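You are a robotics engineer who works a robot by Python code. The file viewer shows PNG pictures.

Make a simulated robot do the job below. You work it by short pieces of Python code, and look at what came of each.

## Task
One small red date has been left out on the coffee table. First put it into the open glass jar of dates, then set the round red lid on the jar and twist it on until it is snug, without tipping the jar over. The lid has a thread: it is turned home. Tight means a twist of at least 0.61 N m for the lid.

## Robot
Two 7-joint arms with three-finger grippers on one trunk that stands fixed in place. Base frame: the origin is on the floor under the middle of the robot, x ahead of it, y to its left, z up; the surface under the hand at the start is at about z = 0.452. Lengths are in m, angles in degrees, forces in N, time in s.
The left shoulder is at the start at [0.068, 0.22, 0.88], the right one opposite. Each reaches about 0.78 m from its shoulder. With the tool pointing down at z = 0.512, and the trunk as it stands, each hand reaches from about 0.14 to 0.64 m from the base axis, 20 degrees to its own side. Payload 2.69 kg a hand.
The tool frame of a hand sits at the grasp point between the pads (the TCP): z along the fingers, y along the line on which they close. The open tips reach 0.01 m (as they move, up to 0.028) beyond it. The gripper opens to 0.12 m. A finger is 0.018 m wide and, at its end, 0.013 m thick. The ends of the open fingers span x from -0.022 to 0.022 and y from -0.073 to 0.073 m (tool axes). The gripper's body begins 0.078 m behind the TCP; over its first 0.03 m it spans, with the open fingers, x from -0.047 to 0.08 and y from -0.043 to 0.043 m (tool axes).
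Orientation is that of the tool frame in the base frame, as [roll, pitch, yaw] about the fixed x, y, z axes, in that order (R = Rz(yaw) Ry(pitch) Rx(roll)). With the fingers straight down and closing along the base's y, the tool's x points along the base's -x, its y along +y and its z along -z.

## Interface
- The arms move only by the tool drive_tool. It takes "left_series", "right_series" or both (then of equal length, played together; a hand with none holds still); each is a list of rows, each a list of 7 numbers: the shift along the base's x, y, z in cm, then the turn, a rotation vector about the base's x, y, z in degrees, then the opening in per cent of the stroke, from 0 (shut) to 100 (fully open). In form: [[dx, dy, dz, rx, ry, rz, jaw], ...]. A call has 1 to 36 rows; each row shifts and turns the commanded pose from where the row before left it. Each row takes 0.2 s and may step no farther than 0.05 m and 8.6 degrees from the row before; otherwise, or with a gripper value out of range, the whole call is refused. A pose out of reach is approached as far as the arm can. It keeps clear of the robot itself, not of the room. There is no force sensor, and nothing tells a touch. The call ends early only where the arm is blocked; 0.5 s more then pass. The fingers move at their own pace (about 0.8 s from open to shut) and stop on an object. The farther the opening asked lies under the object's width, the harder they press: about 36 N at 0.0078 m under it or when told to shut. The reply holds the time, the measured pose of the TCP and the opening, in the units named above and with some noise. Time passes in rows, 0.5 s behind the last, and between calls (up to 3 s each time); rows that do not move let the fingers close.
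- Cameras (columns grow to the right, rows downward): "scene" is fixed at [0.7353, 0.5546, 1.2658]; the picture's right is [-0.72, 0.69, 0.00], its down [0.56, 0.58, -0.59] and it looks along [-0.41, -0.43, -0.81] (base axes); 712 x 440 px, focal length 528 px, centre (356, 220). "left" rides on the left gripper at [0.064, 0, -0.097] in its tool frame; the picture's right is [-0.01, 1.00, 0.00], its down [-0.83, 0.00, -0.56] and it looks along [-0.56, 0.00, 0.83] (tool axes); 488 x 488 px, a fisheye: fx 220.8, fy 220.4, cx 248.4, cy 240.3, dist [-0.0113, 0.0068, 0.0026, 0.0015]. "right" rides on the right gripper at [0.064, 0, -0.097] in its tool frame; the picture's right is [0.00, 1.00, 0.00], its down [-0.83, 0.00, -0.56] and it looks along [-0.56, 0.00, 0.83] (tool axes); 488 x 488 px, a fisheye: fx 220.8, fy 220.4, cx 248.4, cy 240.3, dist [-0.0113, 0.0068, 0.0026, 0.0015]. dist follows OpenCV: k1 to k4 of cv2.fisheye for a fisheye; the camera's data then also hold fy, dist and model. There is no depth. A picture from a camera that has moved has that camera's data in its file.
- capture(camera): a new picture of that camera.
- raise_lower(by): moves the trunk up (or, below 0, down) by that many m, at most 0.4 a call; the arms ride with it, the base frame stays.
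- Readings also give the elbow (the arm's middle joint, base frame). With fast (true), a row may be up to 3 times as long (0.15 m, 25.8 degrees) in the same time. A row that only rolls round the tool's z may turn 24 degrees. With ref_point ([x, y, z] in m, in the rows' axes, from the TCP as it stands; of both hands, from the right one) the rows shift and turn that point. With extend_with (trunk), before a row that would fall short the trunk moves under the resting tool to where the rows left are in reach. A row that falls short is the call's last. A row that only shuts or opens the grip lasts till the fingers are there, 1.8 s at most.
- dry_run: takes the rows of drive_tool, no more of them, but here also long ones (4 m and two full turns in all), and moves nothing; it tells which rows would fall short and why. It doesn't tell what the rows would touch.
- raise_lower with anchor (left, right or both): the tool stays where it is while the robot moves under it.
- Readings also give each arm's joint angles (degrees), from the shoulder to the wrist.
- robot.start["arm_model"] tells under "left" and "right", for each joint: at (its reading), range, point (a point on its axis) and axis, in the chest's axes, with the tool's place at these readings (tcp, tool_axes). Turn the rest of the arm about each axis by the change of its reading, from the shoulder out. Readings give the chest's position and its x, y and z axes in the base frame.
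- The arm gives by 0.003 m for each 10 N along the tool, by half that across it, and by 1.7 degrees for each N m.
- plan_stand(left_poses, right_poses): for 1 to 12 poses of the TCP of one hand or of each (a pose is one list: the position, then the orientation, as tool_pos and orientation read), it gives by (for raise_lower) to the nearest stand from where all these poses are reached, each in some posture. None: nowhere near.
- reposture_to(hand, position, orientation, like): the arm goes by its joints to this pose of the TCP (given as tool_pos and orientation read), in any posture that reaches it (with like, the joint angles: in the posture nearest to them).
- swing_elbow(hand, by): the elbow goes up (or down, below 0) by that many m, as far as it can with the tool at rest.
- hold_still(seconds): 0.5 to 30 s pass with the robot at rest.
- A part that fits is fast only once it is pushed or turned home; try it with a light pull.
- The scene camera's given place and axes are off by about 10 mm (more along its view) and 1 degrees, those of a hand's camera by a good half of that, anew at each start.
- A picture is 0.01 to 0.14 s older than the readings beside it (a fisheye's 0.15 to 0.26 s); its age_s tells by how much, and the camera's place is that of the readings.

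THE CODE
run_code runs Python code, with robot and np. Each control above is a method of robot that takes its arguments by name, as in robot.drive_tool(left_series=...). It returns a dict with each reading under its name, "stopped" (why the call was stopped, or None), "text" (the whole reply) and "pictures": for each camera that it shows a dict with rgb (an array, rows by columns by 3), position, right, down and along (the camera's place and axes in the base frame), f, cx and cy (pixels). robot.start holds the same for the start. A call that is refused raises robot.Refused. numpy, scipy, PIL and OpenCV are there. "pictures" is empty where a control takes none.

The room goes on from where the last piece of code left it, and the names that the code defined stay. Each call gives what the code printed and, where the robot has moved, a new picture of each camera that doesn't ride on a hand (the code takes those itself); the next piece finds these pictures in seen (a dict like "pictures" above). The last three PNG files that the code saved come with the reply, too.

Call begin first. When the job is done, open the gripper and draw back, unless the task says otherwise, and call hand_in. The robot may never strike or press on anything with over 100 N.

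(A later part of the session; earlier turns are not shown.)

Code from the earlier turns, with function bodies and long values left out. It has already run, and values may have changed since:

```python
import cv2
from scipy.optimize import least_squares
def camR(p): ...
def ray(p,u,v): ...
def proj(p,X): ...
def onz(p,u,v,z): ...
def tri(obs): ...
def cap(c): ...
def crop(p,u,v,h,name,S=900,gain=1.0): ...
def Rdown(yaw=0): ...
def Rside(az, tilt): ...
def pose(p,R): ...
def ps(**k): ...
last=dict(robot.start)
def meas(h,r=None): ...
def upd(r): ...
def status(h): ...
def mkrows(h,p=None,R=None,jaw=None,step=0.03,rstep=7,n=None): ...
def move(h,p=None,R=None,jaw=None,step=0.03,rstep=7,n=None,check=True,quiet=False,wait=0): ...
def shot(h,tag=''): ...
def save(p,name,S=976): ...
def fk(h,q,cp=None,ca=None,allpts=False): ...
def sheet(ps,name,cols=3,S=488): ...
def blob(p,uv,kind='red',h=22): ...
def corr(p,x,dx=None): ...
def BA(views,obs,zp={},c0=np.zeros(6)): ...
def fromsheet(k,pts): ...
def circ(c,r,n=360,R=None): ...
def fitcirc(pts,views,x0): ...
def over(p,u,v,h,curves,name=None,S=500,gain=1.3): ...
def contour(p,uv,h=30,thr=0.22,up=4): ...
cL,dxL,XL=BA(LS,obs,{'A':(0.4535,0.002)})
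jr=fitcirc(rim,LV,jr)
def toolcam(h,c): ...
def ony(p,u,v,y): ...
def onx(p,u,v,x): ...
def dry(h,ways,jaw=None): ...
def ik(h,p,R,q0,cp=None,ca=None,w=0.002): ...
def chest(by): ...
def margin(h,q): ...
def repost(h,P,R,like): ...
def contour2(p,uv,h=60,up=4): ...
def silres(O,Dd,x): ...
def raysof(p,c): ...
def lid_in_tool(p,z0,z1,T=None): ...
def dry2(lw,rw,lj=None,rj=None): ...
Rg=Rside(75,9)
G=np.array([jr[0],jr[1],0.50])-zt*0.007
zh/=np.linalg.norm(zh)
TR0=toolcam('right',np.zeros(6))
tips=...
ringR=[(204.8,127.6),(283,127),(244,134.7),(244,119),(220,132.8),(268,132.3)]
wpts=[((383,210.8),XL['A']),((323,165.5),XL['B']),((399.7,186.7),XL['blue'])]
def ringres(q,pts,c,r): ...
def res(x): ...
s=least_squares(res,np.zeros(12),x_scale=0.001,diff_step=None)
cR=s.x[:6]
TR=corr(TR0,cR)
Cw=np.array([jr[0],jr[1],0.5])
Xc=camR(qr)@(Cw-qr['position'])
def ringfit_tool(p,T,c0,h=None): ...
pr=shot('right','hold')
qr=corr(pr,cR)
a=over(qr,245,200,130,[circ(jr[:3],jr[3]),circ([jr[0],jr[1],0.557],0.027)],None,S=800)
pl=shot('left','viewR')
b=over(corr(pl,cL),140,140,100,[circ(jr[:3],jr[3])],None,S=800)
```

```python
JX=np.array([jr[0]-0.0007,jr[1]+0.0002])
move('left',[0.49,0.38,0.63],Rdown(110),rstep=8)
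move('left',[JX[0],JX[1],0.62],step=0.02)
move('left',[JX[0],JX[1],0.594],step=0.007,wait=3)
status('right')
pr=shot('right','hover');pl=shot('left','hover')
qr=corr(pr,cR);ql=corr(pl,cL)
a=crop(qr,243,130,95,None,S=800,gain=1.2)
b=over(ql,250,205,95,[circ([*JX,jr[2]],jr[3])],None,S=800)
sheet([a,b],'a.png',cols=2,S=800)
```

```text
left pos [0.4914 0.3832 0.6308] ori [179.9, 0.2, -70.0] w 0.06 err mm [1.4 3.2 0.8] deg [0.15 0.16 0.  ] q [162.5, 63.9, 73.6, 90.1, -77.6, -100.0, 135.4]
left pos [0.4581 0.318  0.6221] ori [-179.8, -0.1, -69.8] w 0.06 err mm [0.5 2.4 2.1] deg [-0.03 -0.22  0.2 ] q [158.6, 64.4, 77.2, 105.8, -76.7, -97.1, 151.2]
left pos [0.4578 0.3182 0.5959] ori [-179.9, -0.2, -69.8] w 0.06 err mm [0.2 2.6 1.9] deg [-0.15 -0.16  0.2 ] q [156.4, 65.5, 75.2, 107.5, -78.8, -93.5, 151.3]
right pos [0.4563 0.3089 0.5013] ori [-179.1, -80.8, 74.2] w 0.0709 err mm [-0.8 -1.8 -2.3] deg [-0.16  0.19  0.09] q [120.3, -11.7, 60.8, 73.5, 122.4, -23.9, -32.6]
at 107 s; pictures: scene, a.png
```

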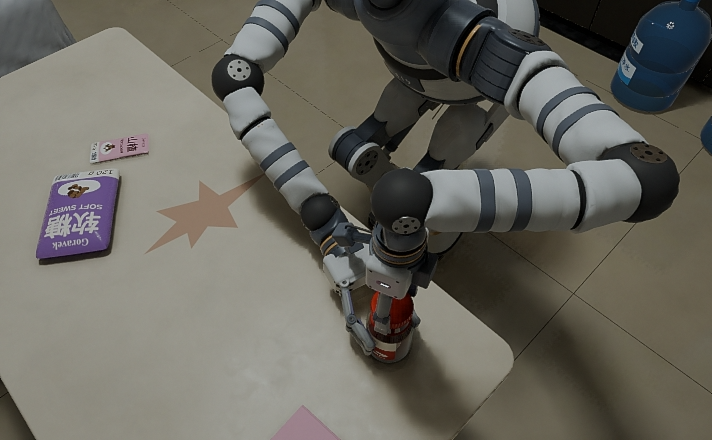

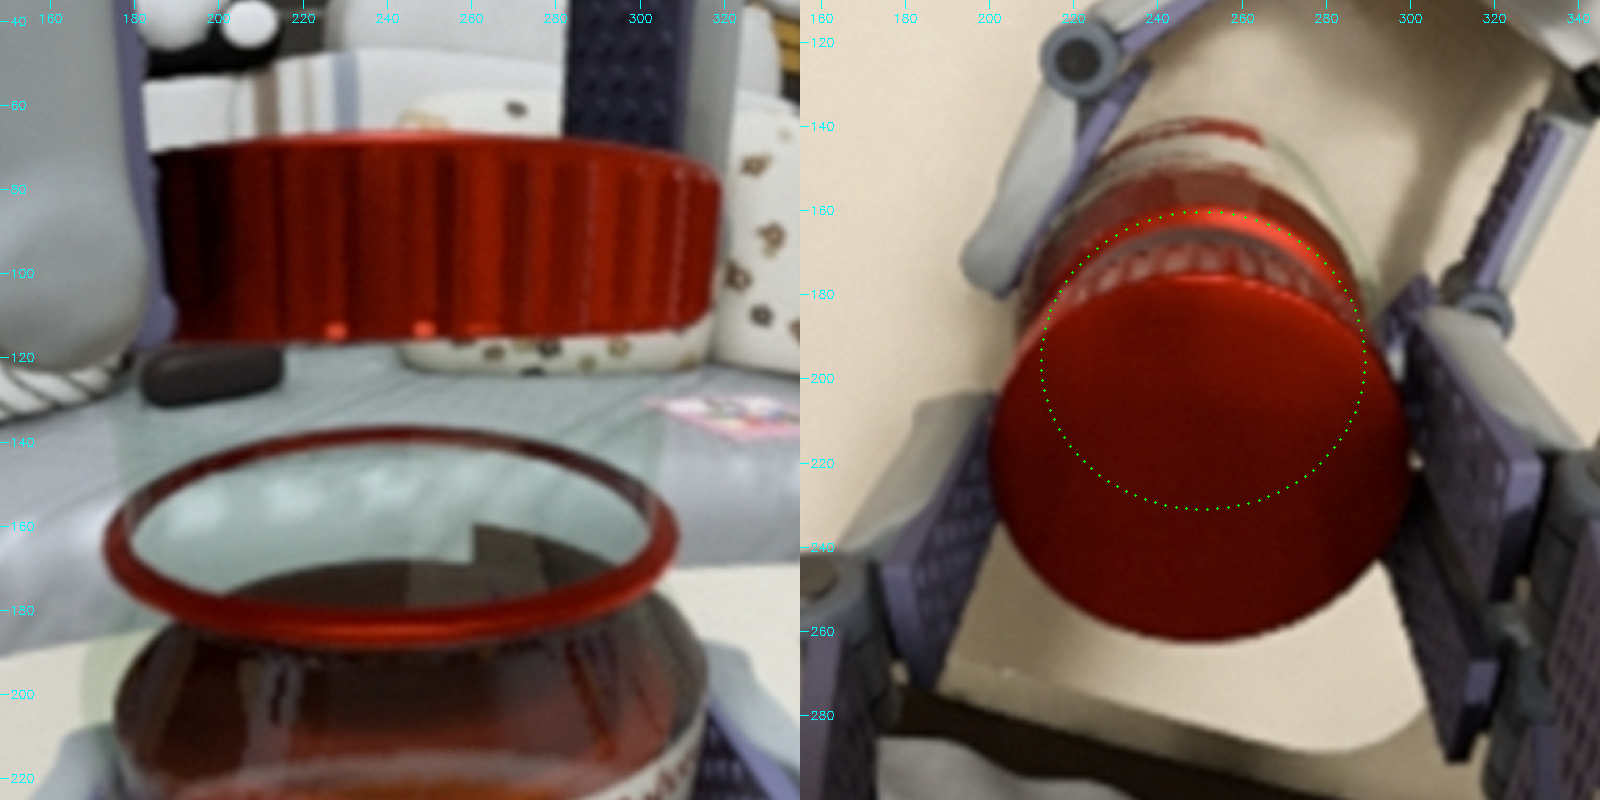

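```python
move('left',[JX[0],JX[1]-0.001,0.592],Rdown(75),wait=3)
pr=shot('right','hover');pl=shot('left','hover')
crop(pr,243,135,85,'a.png',S=1020,gain=1.4)
over(corr(pl,cL),250,205,95,[circ([*JX,jr[2]],jr[3])],'b.png',S=800);
```

```text
left pos [0.459  0.3175 0.5926] ori [-179.8, -0.1, -104.9] w 0.06 err mm [1.4 2.9 0.6] deg [-0.15 -0.17  0.1 ] q [155.5, 65.4, 76.1, 107.4, -79.1, -93.6, 116.4]
at 109 s; pictures: scene, a.png, b.png
```

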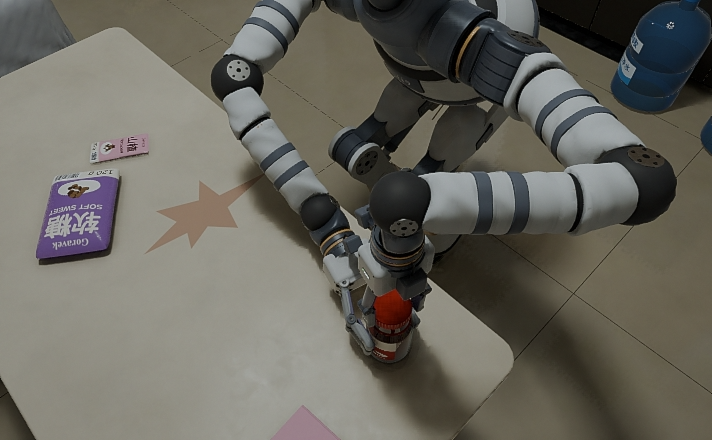

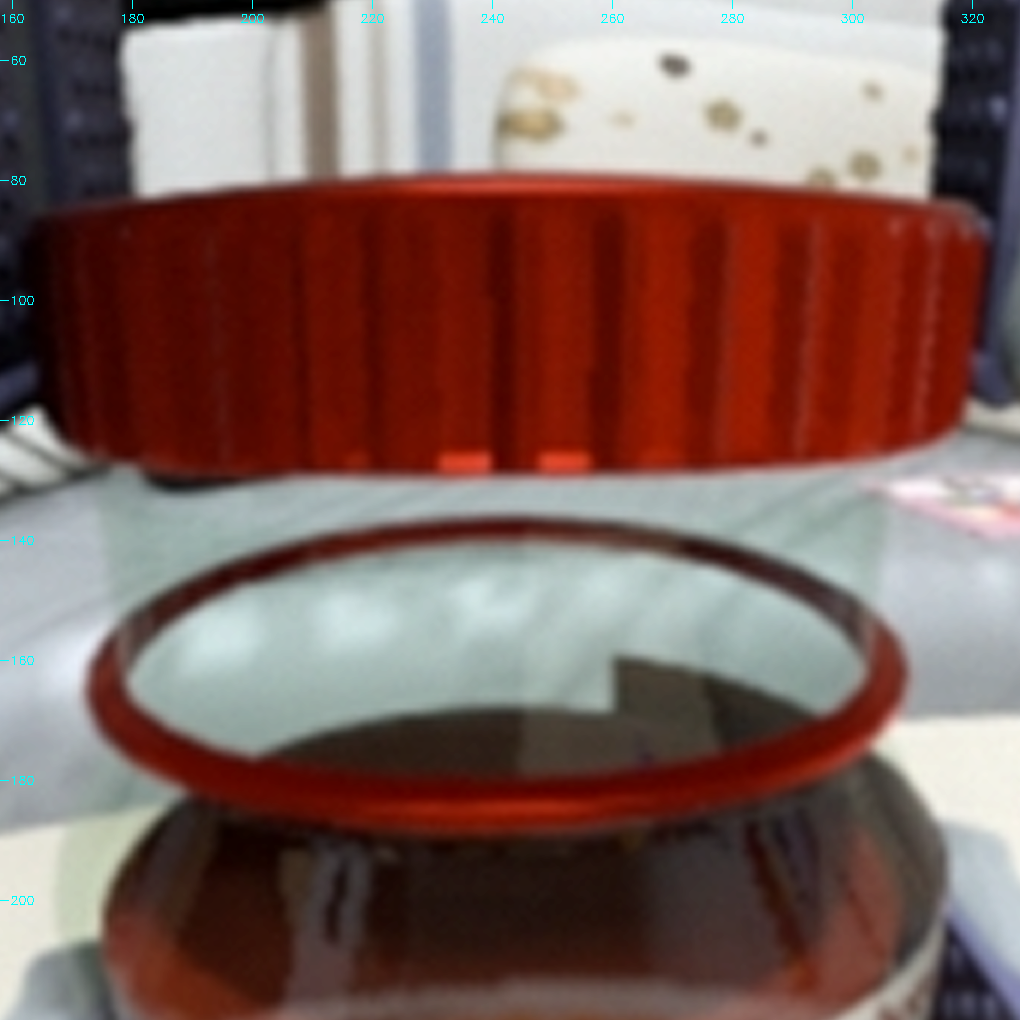

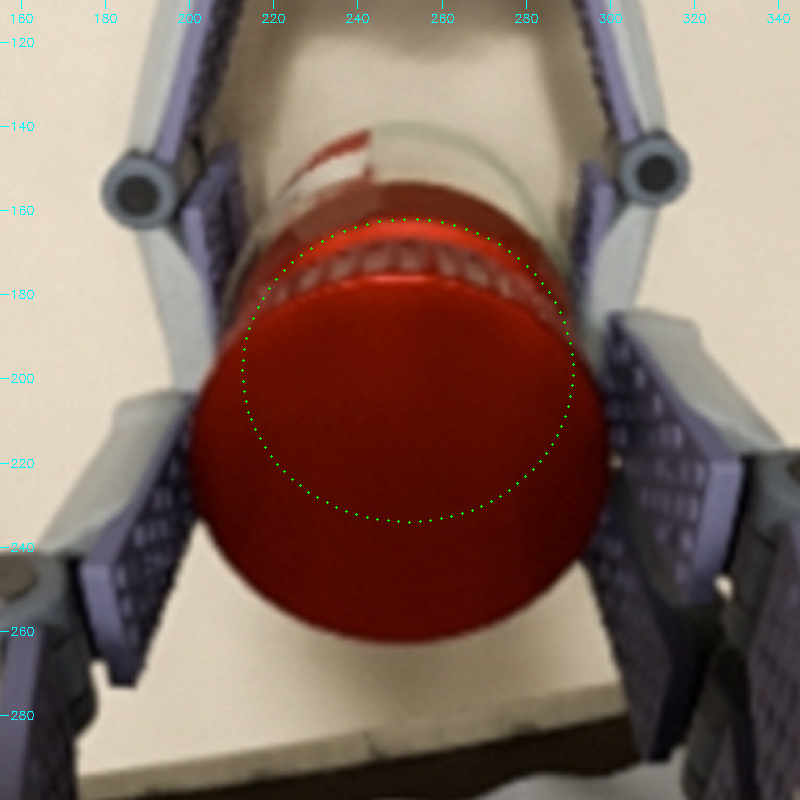

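```python
def camfromtool(T,P,R):
    q=dict(T); q['position']=P+R.apply(T['position'])
    for k in('right','down','along'): q[k]=R.apply(T[k])
    return q
PR_hold=meas('right')
QR=camfromtool(TR,*PR_hold)
ringP=[(175.5,165),(305.8,163),(241,184),(243,138),(200,180),(280,179.5),(200,145),(290,147.5)]
for rr in (0.0285,0.029):
    s=least_squares(lambda x:ringres(QR,ringP,x,rr),[jr[0],jr[1],0.541],x_scale=0.001);print(rr,s.x,np.round(s.fun,1))
ringR_=s.x
lidP=[(163.3,92),(165,110),(322.3,90),(320,112),(242,129.3),(200,128.5),(290,127.3),(310,124.5),(175,125.5),(243,78.5),(200,82),(290,81),(180,83.3)]
from scipy.spatial import ConvexHull
def cylres(q,pts,x,r,ch=0.0):
    C=np.vstack([proj(q,circ([x[0],x[1],z],r_,240)) for z,r_ in [(x[2],r),(x[3]-ch,r),(x[3],r-ch)]])
    # signed distance to outline (convex to a good approximation)
    H=C[ConvexHull(C).vertices].astype(np.float32)
    return [cv2.pointPolygonTest(H*100,(float(a[0]*100),float(a[1]*100)),True)/100 for a in pts]
for r_ in(0.030,0.0305):
    s=least_squares(lambda x:cylres(QR,lidP,x/1000,r_,0.001),[458,316,563,576.],diff_step=1e-4);print(r_,s.x,np.round(s.fun,1))
lx=s.x/1000
QR['rgb']=pr['rgb']
over(QR,243,135,85,[circ(ringR_,0.029),circ(lx[:3],0.0305),circ([lx[0],lx[1],lx[3]],0.0305),circ([ringR_[0],ringR_[1],ringR_[2]+0.0152],0.027)],'a.png',S=1020)
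print(meas('left')[0])
```

```text
0.0285 [0.4591 0.3191 0.5435] [0.4 0.5 0.2 0.1 0.5 0.1 0.5 0.7]
0.029 [0.4595 0.3208 0.5429] [0.4 0.5 0.2 0.1 0.5 0.1 0.5 0.7]
0.03 [459.5781 316.8207 563.3809 577.3898] [ 0.1 -0.2 -0.  -0.1 -0.8 -0.3  0.   0.7  0.6 -0.6  0.8 -0.1 -0.2]
0.0305 [459.9437 318.3046 563.1415 577.3835] [ 0.1 -0.2 -0.  -0.1 -0.8 -0.3  0.   0.7  0.6 -0.6  0.8 -0.1 -0.2]
[0.459  0.3175 0.5926]
at 109 s; pictures: a.png
```

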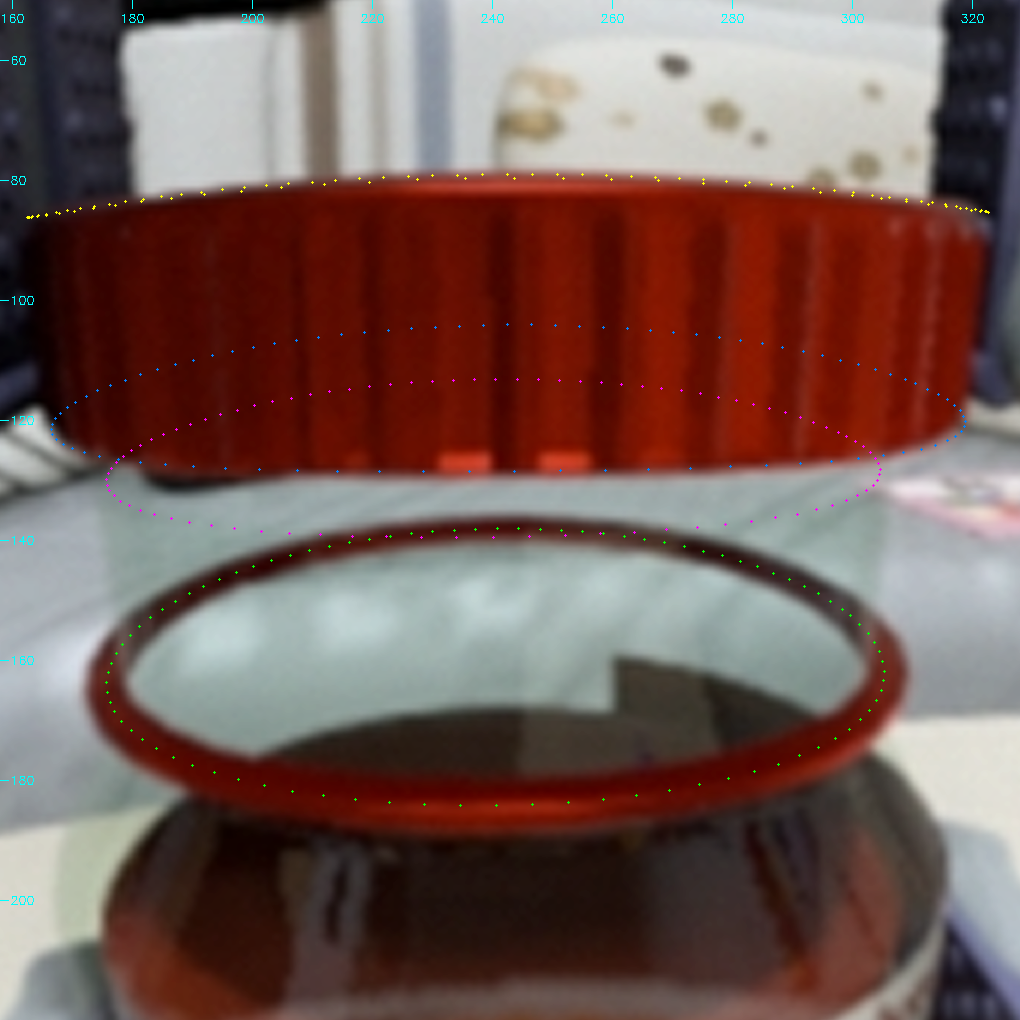

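```python
pl75=pl
move('left',[JX[0]-0.001,JX[1]-0.001,0.596],Rdown(-15),wait=3)
pr=shot('right','hover');pl=shot('left','hover')
sheet([crop(q,250,185,60,None,S=840,gain=1.4) for q in (pl75,pl)],'a.png',cols=2,S=840)
crop(pr,243,135,85,'b.png',S=850,gain=1.4);
```

```text
left pos [0.4571 0.3173 0.5973] ori [179.9, 0.0, 165.1] w 0.06 err mm [0.5 2.7 1.3] deg [ 0.1  -0.03  0.1 ] q [153.3, 65.6, 80.1, 107.5, -79.5, -95.9, 26.8]
at 112 s; pictures: scene, a.png, b.png
```

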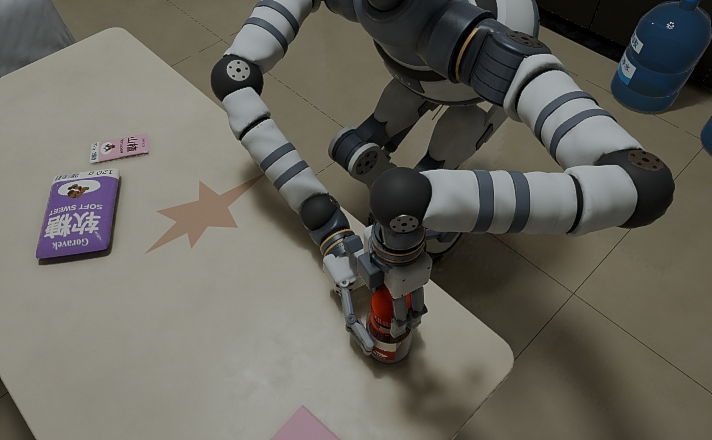

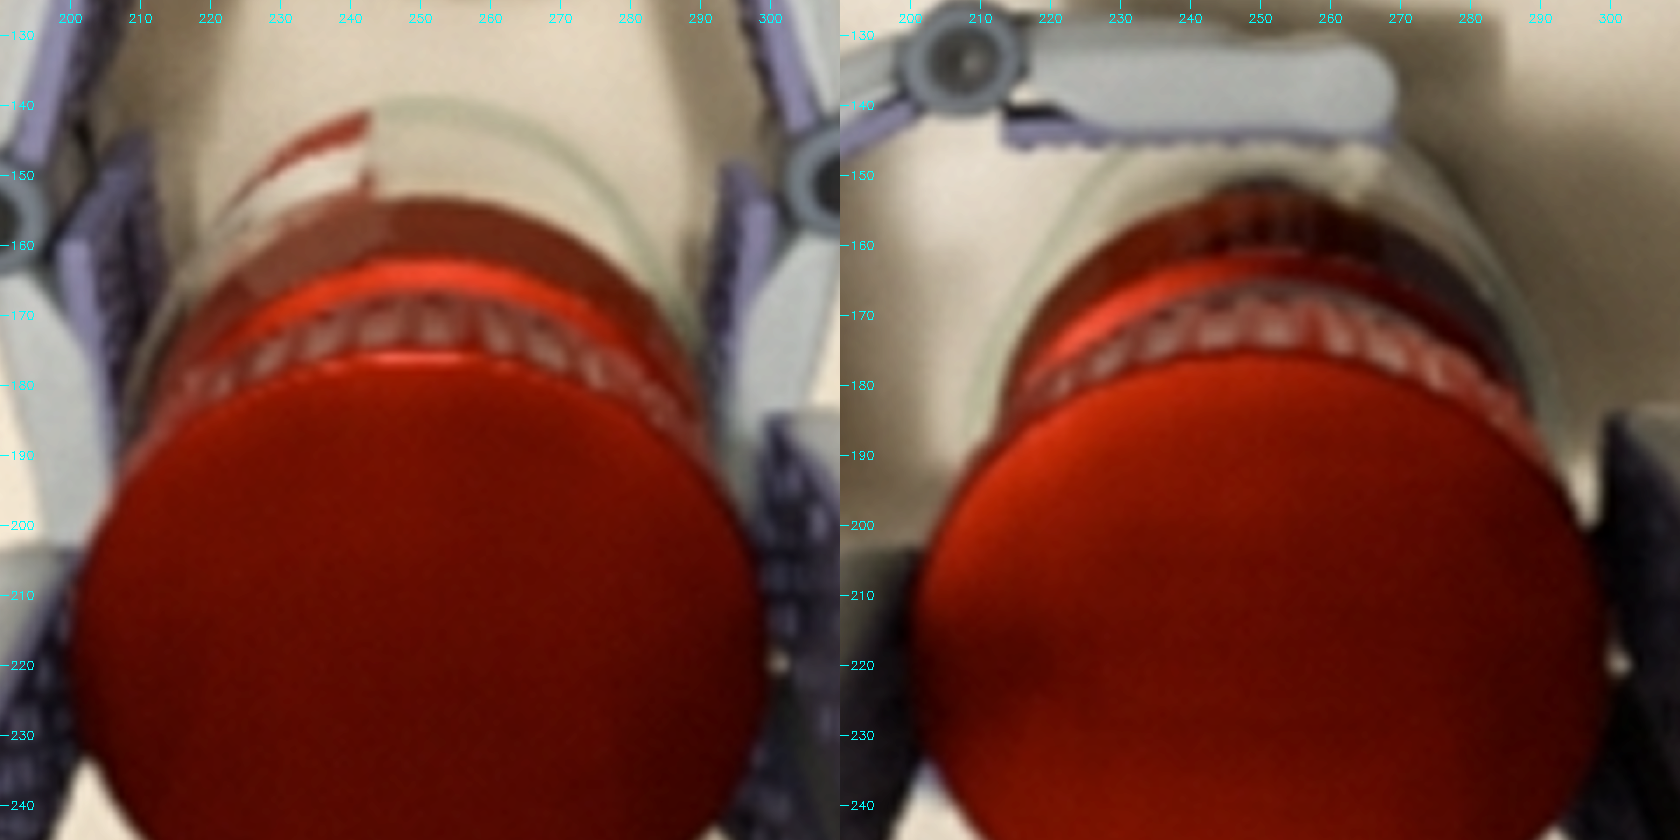

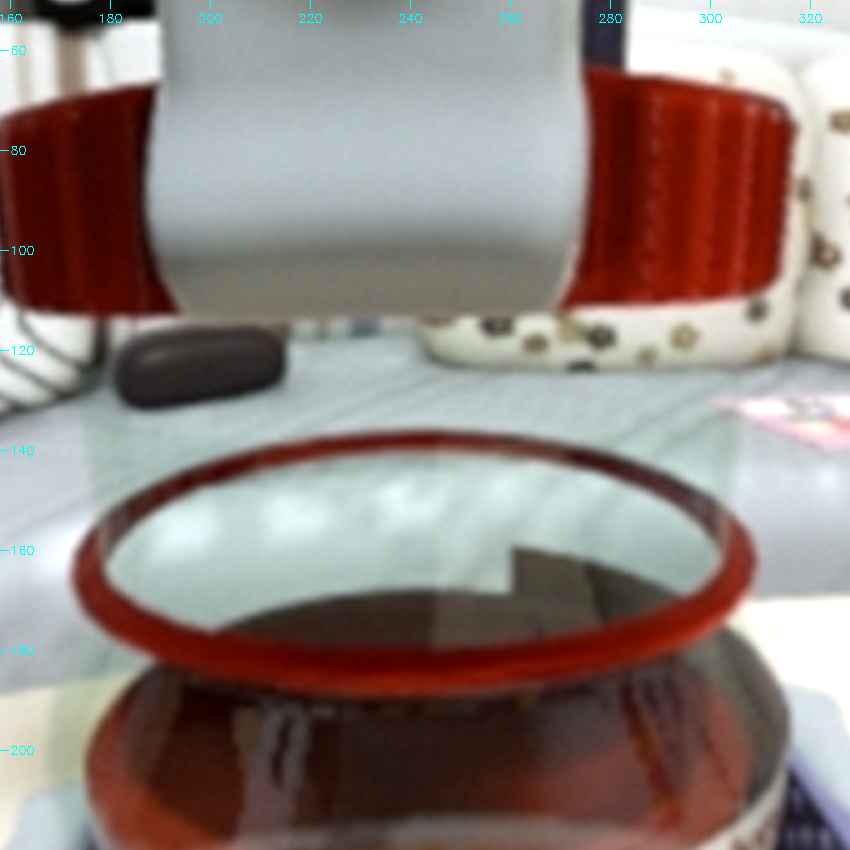

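```python
AIM=np.array([0.458,0.3172])
def lidedge(p,u0=236,u1=250):
    im=p['rgb'].astype(float)[:,u0:u1].mean(1); f=(im[:,0]-im[:,1])/(im[:,0]+im[:,1]+10)
    m=f>0.3; idx=np.where(m[40:200])[0]+40
    v=idx[0]; top=v-1+(0.3-f[v-1])/(f[v]-f[v-1])
    while m[v]: v+=1
    return round(top,1),round(v-1+(f[v-1]-0.3)/(f[v-1]-f[v]),1)
C=np.array([0.4572,0.3145])
move('left',[*C,0.594],Rdown(108),rstep=8,wait=1)
move('left',[*C,0.589],n=2,wait=2)
status('right')
pr=shot('right','hover');pl=shot('left','hover');print(lidedge(pr))
sheet([crop(pr,243,135,85,None,S=840,gain=1.4),crop(pl,250,185,60,None,S=840,gain=1.4)],'a.png',cols=2,S=840)
```

```text
left pos [0.458  0.3185 0.5937] ori [179.7, 0.0, -71.9] w 0.06 err mm [ 0.8  4.  -0.3] deg [-0.09  0.29  0.1 ] q [158.0, 65.2, 73.9, 107.5, -78.0, -93.5, 149.3]
left pos [0.4566 0.3171 0.5901] ori [179.9, 0.0, -72.0] w 0.06 err mm [-0.6  2.6  1.1] deg [-0.03  0.1  -0.  ] q [157.6, 65.3, 73.6, 107.7, -78.4, -92.9, 149.2]
right pos [0.4566 0.3089 0.5013] ori [-179.1, -80.8, 74.3] w 0.0709 err mm [-0.5 -1.8 -2.3] deg [-0.16  0.19  0.19] q [121.2, -11.6, 60.7, 74.4, 123.8, -24.1, -33.5]
(np.float64(86.4), np.float64(139.2))
at 117 s; pictures: scene, a.png
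```

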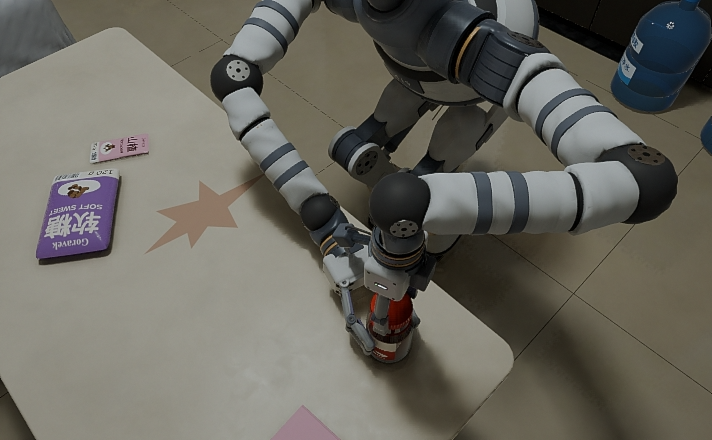

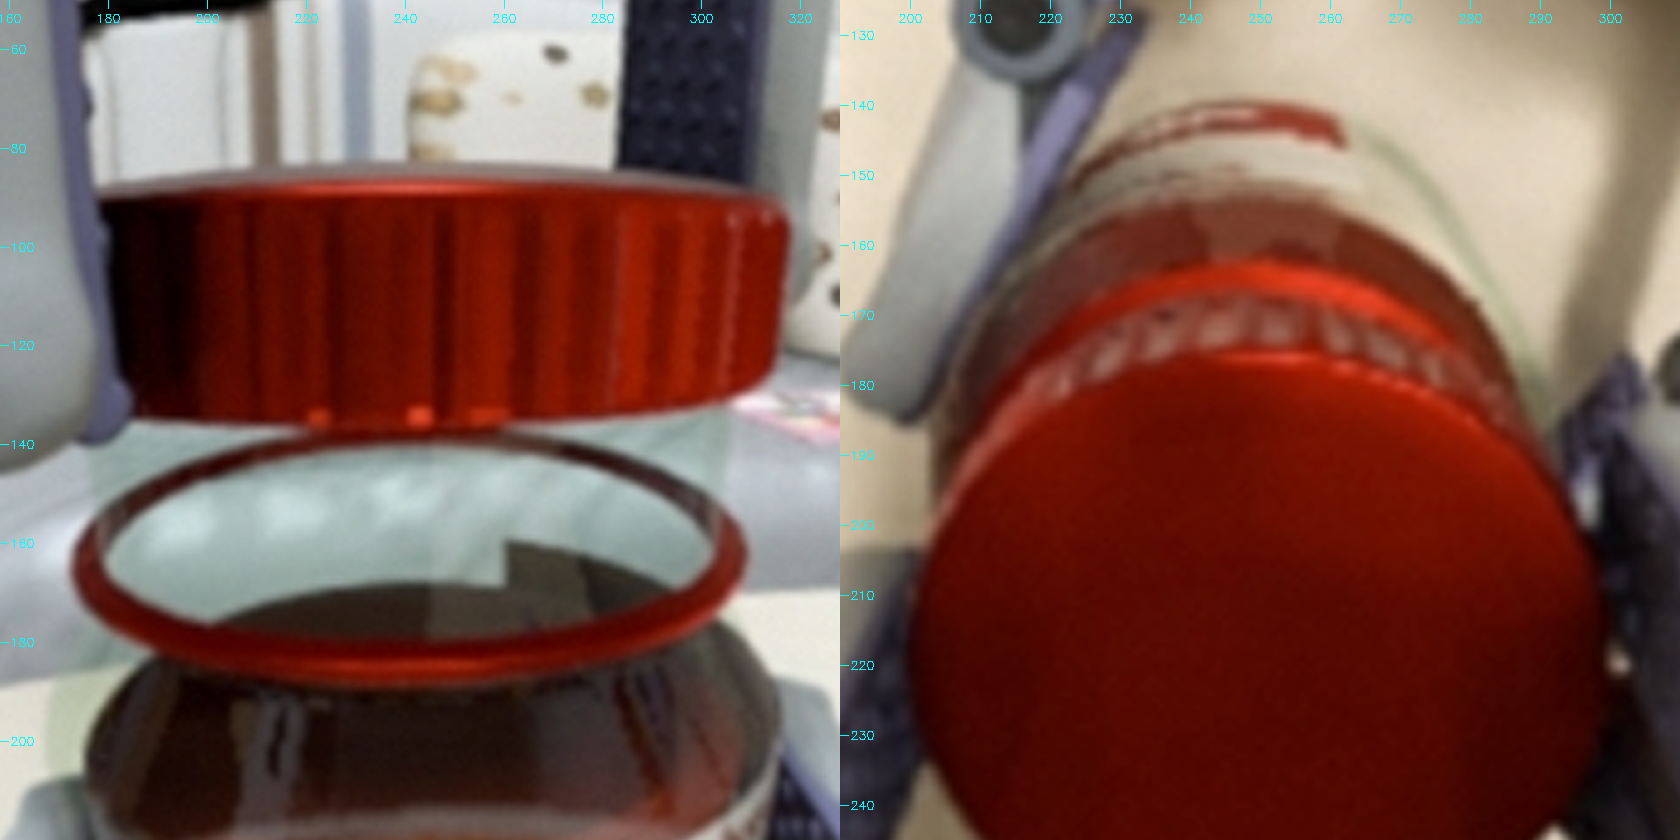

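```python
C=np.array([0.4577,0.3145])
fr=[]
for z in [0.587,0.585,0.583,0.581]:
    move('left',[*C,z],n=1,wait=1)
    pr=shot('right','down');print(z,lidedge(pr),last['right_tool_pos']);fr.append(crop(pr,243,135,85,None,S=680,gain=1.4))
sheet(fr,'a.png',cols=2,S=680)
```

```text
left pos [0.4578 0.316  0.5901] ori [179.9, 0.1, -72.0] w 0.06 err mm [0.1 1.5 3.1] deg [0.06 0.13 0.  ] q [157.5, 65.3, 73.5, 107.8, -78.5, -92.7, 149.2]
0.587 (np.float64(87.7), np.float64(139.3)) [0.4566, 0.3089, 0.5013]
left pos [0.4597 0.3181 0.5877] ori [-179.9, 0.1, -72.1] w 0.06 err mm [2.  3.6 2.7] deg [ 0.13 -0.06 -0.1 ] q [157.4, 65.3, 73.4, 107.8, -78.8, -92.5, 149.2]
0.585 (np.float64(91.1), np.float64(140.3)) [0.4566, 0.3089, 0.5014]
left pos [0.4589 0.3171 0.5838] ori [179.8, 0.2, -72.0] w 0.06 err mm [1.2 2.6 0.8] deg [0.13 0.25 0.  ] q [157.1, 65.2, 73.1, 107.8, -79.0, -92.1, 149.3]
0.583 (np.float64(100.3), np.float64(148.7)) [0.4566, 0.3088, 0.5013]
left pos [0.4574 0.3169 0.5818] ori [179.9, 0.2, -72.0] w 0.06 err mm [-0.3  2.4  0.8] deg [0.16 0.16 0.  ] q [157.0, 65.3, 73.0, 108.1, -79.2, -91.8, 149.4]
0.581 (np.float64(104.9), np.float64(153.0)) [0.4565, 0.3087, 0.5014]
at 119 s; pictures: scene, a.png
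```

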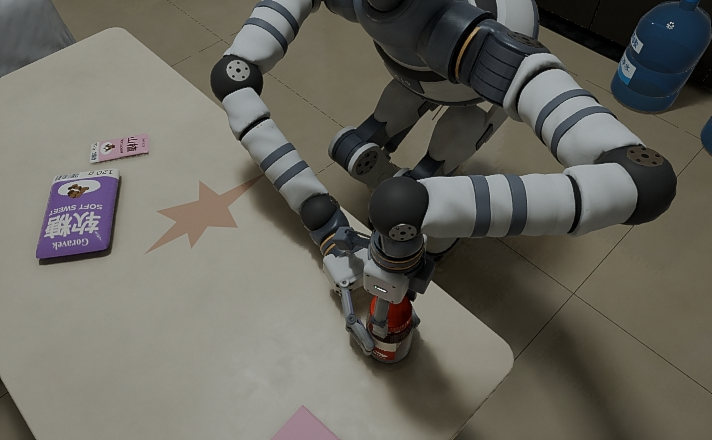

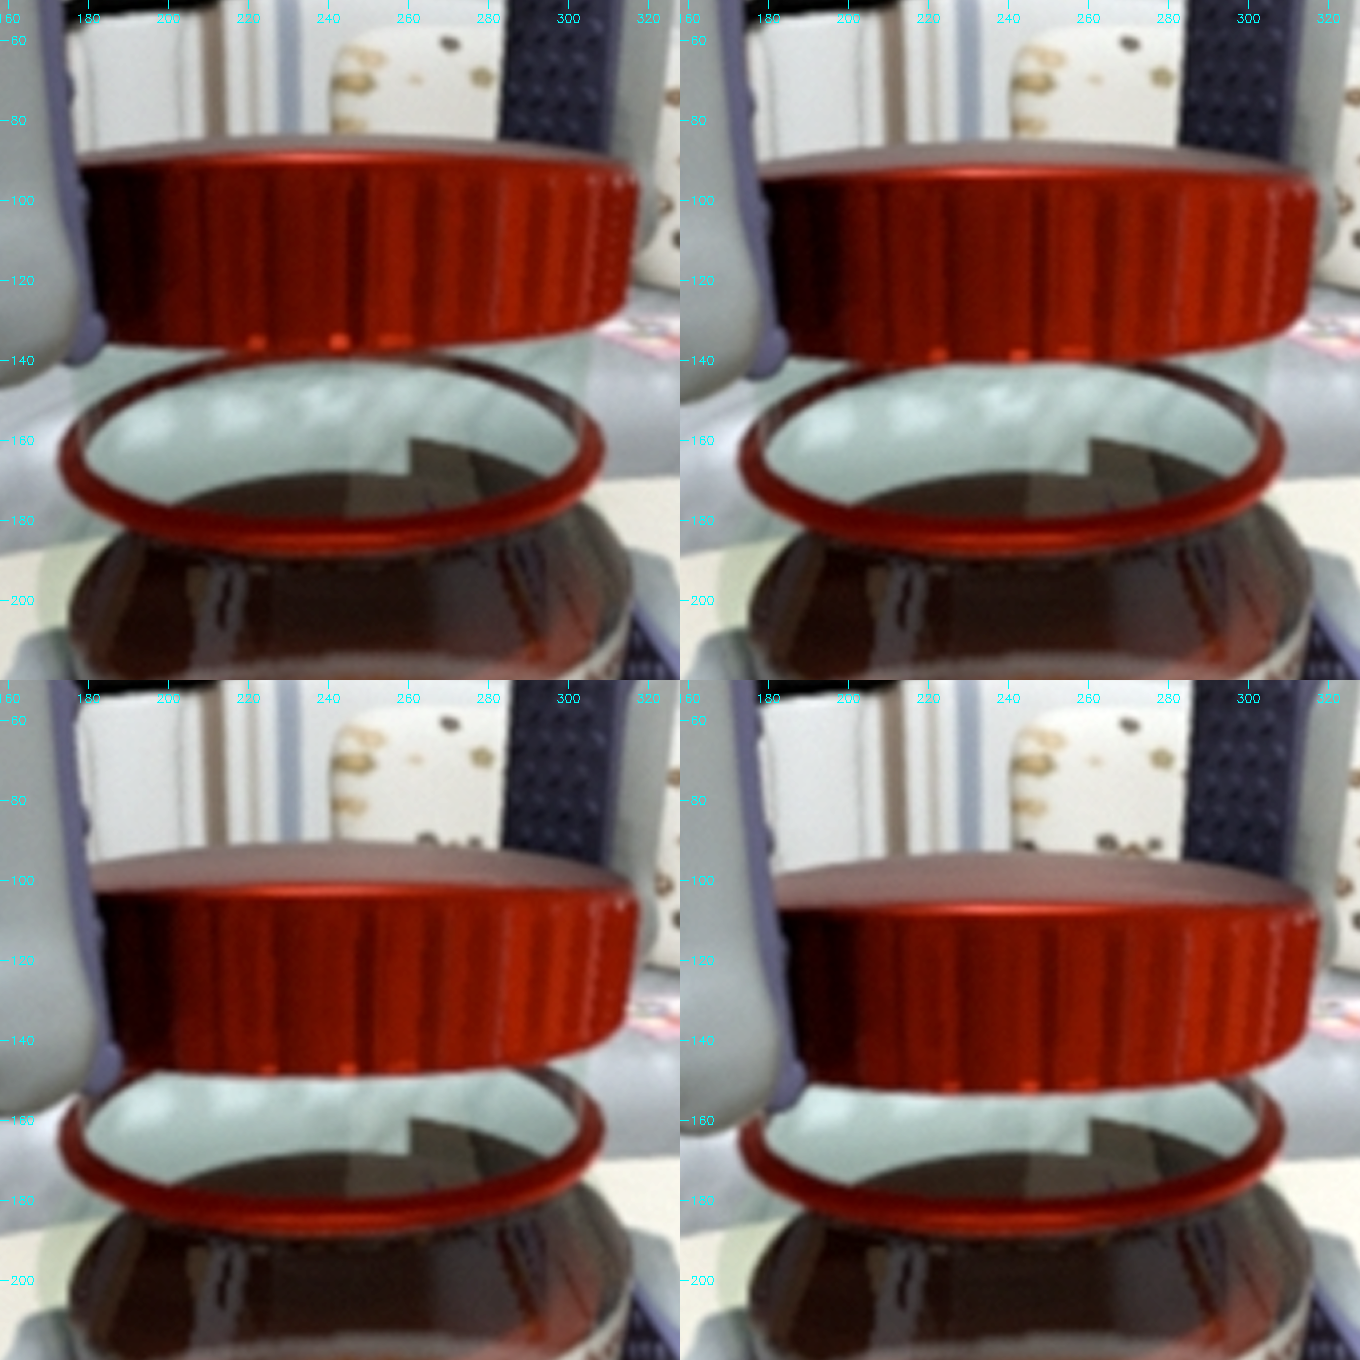

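```python
LC=np.array([0.4586,0.3171])
def v2z(v,r=0.0303):
    zs=np.linspace(0.535,0.59,200); P=np.c_[np.tile(LC-zh[:2]*r,(200,1)),zs]; vv=proj(QR,P)[:,1]
    return round(float(np.interp(-v,-vv,zs)),4)
print([v2z(v) for v in (129.3,137,140.3,148.7,153)], 'ring top',v2z(180,0.028))
fr=[]
for z in [0.579,0.577,0.575]:
    move('left',[*C,z],n=1,wait=1)
    pr=shot('right','down');e=lidedge(pr);print(z,e,v2z(e[1]),last['right_tool_pos']);fr.append(crop(pr,243,135,85,None,S=560,gain=1.4))
sheet(fr,'a.png',cols=3,S=560)
```

```text
[0.5632, 0.5609, 0.5599, 0.5574, 0.556] ring top 0.5459
left pos [0.4581 0.3172 0.5802] ori [-180.0, 0.1, -72.0] w 0.06 err mm [0.4 2.7 1.2] deg [0.1  0.03 0.  ] q [156.7, 65.3, 72.8, 108.1, -79.5, -91.4, 149.5]
0.579 (np.float64(114.4), np.float64(162.2)) 0.5531 [0.4555, 0.3062, 0.5004]
left pos [0.4578 0.3172 0.5801] ori [-180.0, 0.1, -72.0] w 0.06 err mm [0.1 2.7 3.1] deg [0.1  0.03 0.  ] q [156.7, 65.4, 72.7, 108.2, -79.5, -91.4, 149.5]
0.577 (np.float64(118.3), np.float64(165.8)) 0.5519 [0.4554, 0.3062, 0.5004]
left pos [0.4581 0.3172 0.5801] ori [179.8, 0.2, -72.0] w 0.06 err mm [0.4 2.7 5.1] deg [0.13 0.25 0.  ] q [156.6, 65.2, 72.7, 107.8, -79.3, -91.4, 149.2]
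0.575 (np.float64(118.3), np.float64(167.0)) 0.5515 [0.4555, 0.3062, 0.5004]
at 120 s; pictures: scene, a.png
```

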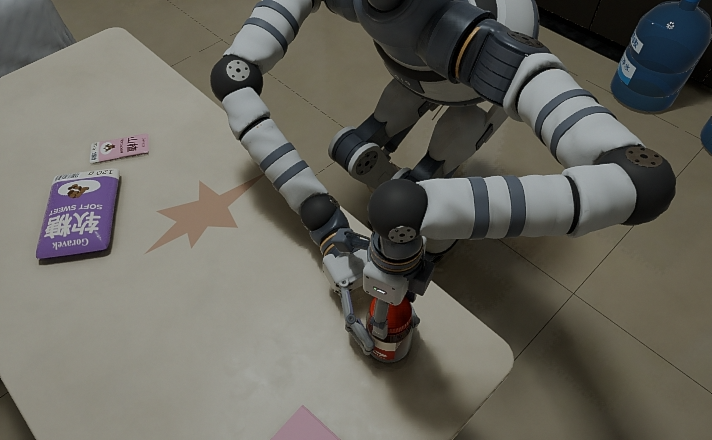

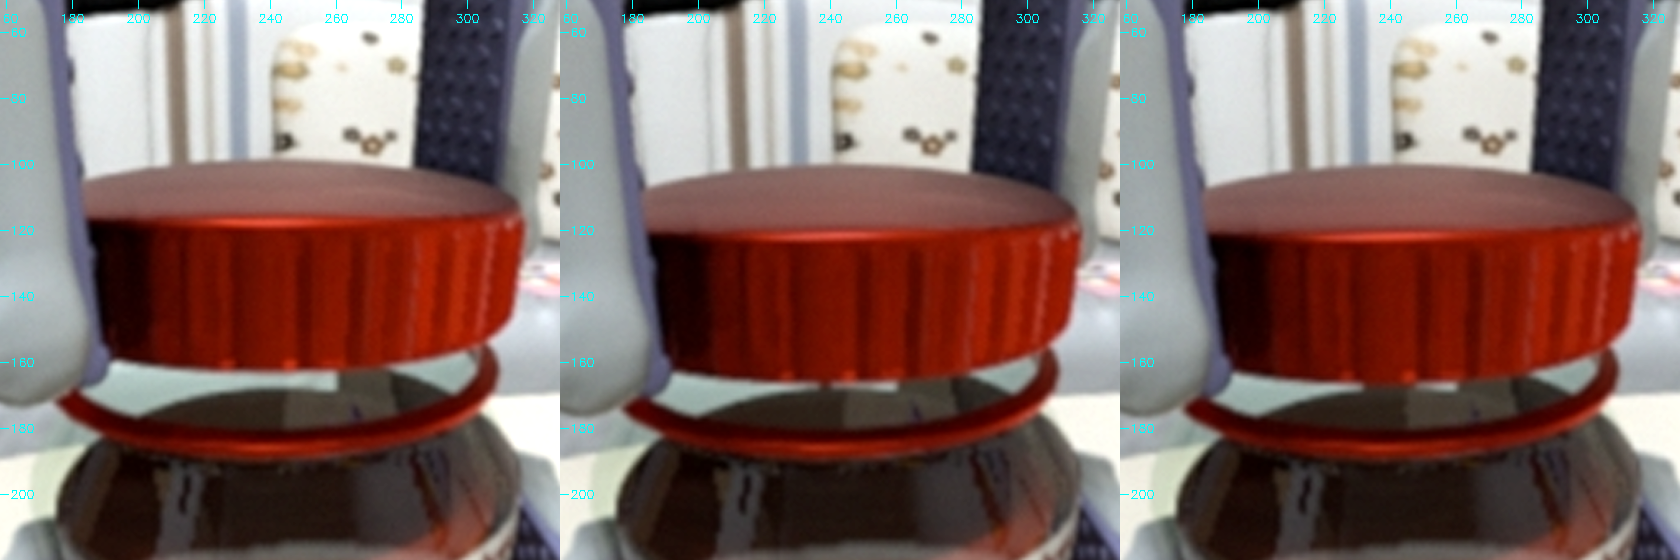

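```python
yaw=108.;zc=0.575
def labeledge(p):
    im=p['rgb'].astype(float)[245:265].mean(0); g=im.sum(1); d=np.diff(g[215:305]); k=np.argmax(d); w=d[k-1:k+2]
    return round(215.5+k+(w[2]-w[0])/w.sum(),1)
def rimgap(p):
    # bottom edge of the lid at three columns
    out=[]
    for u in (215,243,271):
        im=p['rgb'].astype(float)[:,u-3:u+4].mean(1); f=(im[:,0]-im[:,1])/(im[:,0]+im[:,1]+10)
        v=145
        if f[v]<0.3: out.append(None); continue
        while f[v]>0.3 and v<200: v+=1
        out.append(round(float(v-1+(f[v-1]-0.3)/(f[v-1]-f[v]+1e-9)),1))
    return out
log=[]
def turn(d,dz=0,rstep=6,wait=1):
    global yaw,zc
    yaw+=d; zc+=dz
    move('left',[*C,zc],Rdown(yaw),rstep=rstep,wait=wait,quiet=True)
    pr=shot('right','turn');pl=shot('left','turn')
    P,R=meas('left'); e=(R*Rdown(yaw).inv()).as_rotvec(degrees=True)
    er=(meas('right')[1]*Rg.inv()).as_rotvec(degrees=True)
    print(f'yaw {yaw:.0f} zc {zc:.4f} pos',P,'err',np.round(e,2),'w',last['left_width'],'q7',last['left_joint angles'][6],'| R',last['right_tool_pos'],np.round(er,2),'| gap',rimgap(pr),'label',labeledge(pr))
    log.append((yaw,pr,pl)); return pr,pl
def show(k,name='a.png'):
    L=log[-k:]
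    sheet([crop(a,243,175,110,None,S=520,gain=1.4) for _,a,b in L]+[crop(b,250,205,75,None,S=520,gain=1.4) for _,a,b in L],name,cols=k,S=520)
print(labeledge(pr),rimgap(pr))
turn(-18);turn(-18);turn(-24,-0.0003)
show(3)
```

```text
259.5 [164.9, 167.3, 165.1]
yaw 90 zc 0.5750 pos [0.4582 0.3173 0.5799] err [0.1 0.3 0.3] w 0.06 q7 131.6 | R [0.4554, 0.3062, 0.5004] [-0.06  0.15 -0.01] | gap [165.6, 167.8, 165.6] label 259.6
yaw 72 zc 0.5750 pos [0.459  0.3177 0.5792] err [-0.    0.32  0.6 ] w 0.06 q7 113.8 | R [0.4554, 0.3063, 0.5004] [-0.19  0.07 -0.  ] | gap [166.0, 168.3, 166.0] label 259.5
yaw 48 zc 0.5747 pos [0.4593 0.3175 0.5789] err [ 0.22 -0.06  0.6 ] w 0.06 q7 90.0 | R [0.4554, 0.3063, 0.5003] [-0.18  0.11  0.09] | gap [166.8, 169.0, 166.7] label 259.5
at 123 s; pictures: scene, a.png
```

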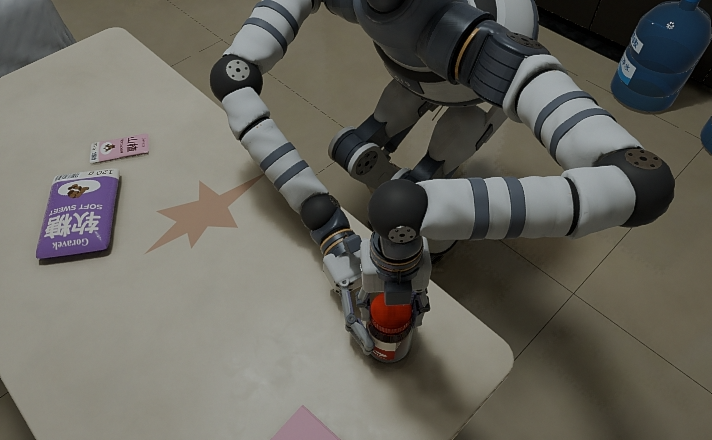

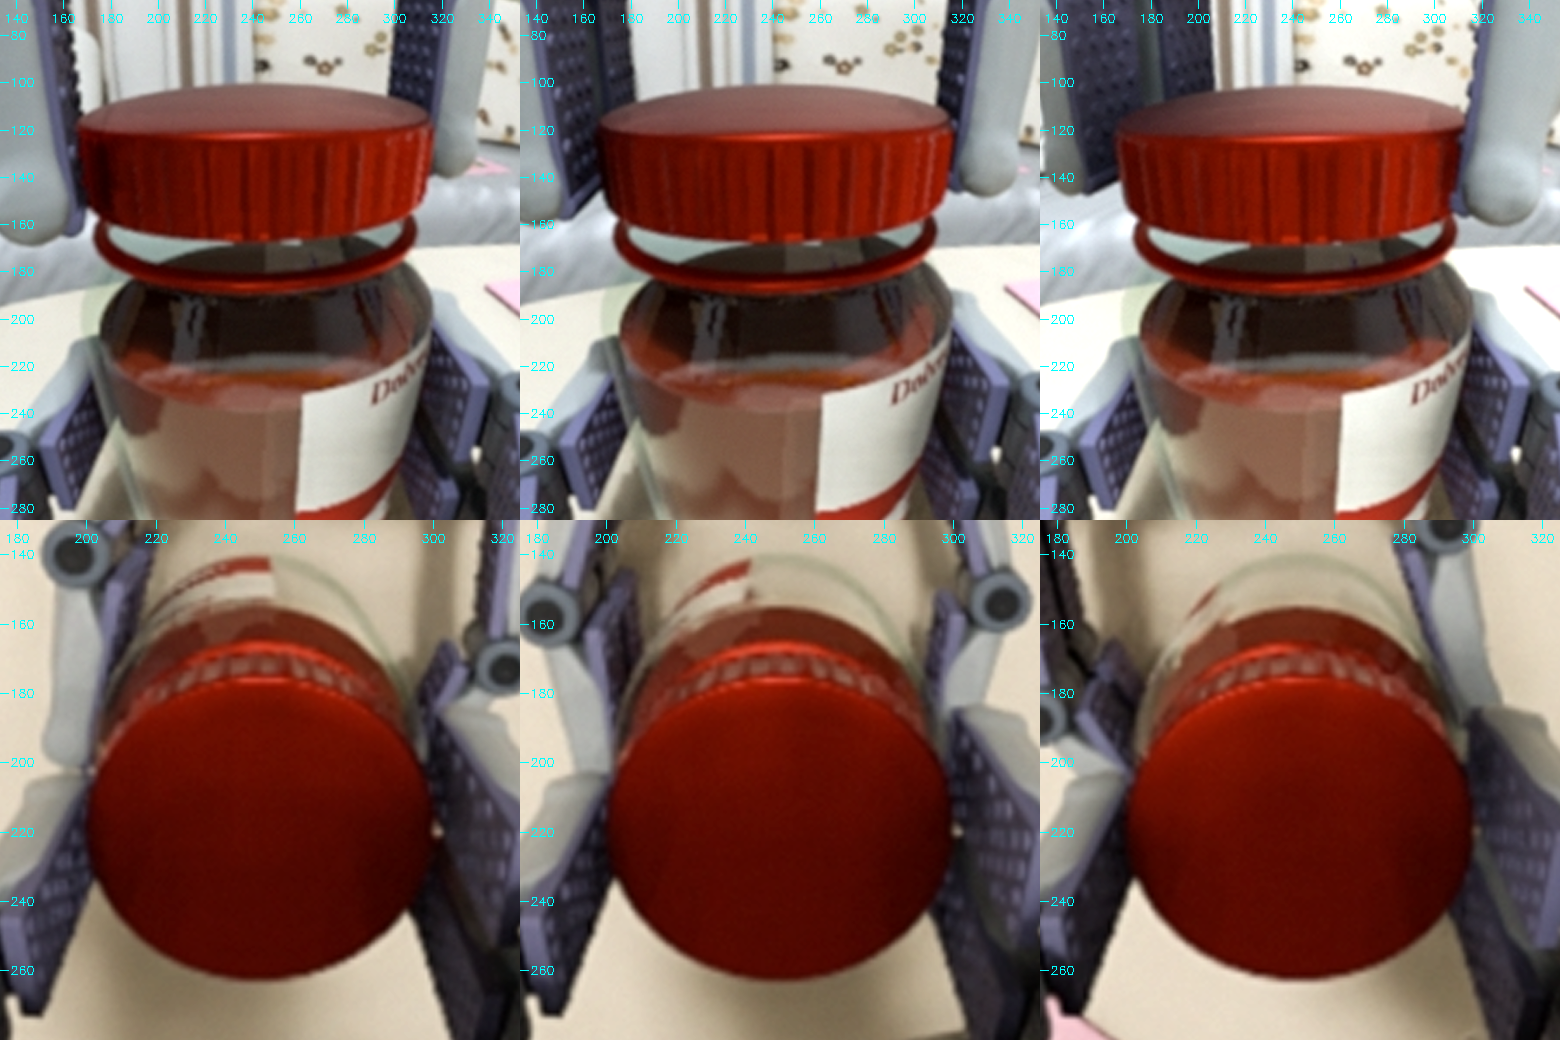

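```python
def yawerr(): return (meas('left')[1]*Rdown(yaw).inv()).as_rotvec(degrees=True)[2]
for i in range(6):
    turn(-24,-0.0002)
    if yawerr()>1.1 or abs(labeledge(log[-1][1])-259.5)>2: break
show(3)
```

```text
yaw 24 zc 0.5745 pos [0.4576 0.3165 0.5789] err [0.27 0.12 0.3 ] w 0.06 q7 66.1 | R [0.4554, 0.3063, 0.5004] [-0.08  0.07 -0.1 ] | gap [167.6, 170.5, 167.3] label 259.5
yaw 0 zc 0.5743 pos [0.4576 0.3163 0.5786] err [0.2 0.  0.5] w 0.06 q7 42.1 | R [0.4554, 0.3063, 0.5003] [-0.08  0.1  -0.01] | gap [168.5, None, None] label 259.5
yaw -24 zc 0.5741 pos [0.4572 0.3162 0.5784] err [ 0.33 -0.25  0.5 ] w 0.06 q7 18.5 | R [0.4553, 0.3064, 0.5004] [-0.21  0.01 -0.1 ] | gap [None, None, 168.8] label 259.5
yaw -48 zc 0.5739 pos [0.4576 0.3177 0.5778] err [ 0.06 -0.22  0.4 ] w 0.06 q7 -5.7 | R [0.4555, 0.3065, 0.5003] [-0.27  0.14  0.09] | gap [170.3, 172.6, 169.7] label 259.5
yaw -72 zc 0.5737 pos [0.4573 0.3174 0.5775] err [ 0.09 -0.29  0.3 ] w 0.06 q7 -29.7 | R [0.4555, 0.3064, 0.5003] [-0.18  0.1   0.1 ] | gap [172.1, 173.3, 170.4] label 259.5
yaw -96 zc 0.5735 pos [0.4574 0.3157 0.5781] err [ 0.05 -0.51  0.3 ] w 0.06 q7 -53.5 | R [0.4554, 0.3063, 0.5004] [-0.19  0.05  0.1 ] | gap [173.4, 173.9, 171.2] label 259.5
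at 132 s; pictures: scene, a.png
```

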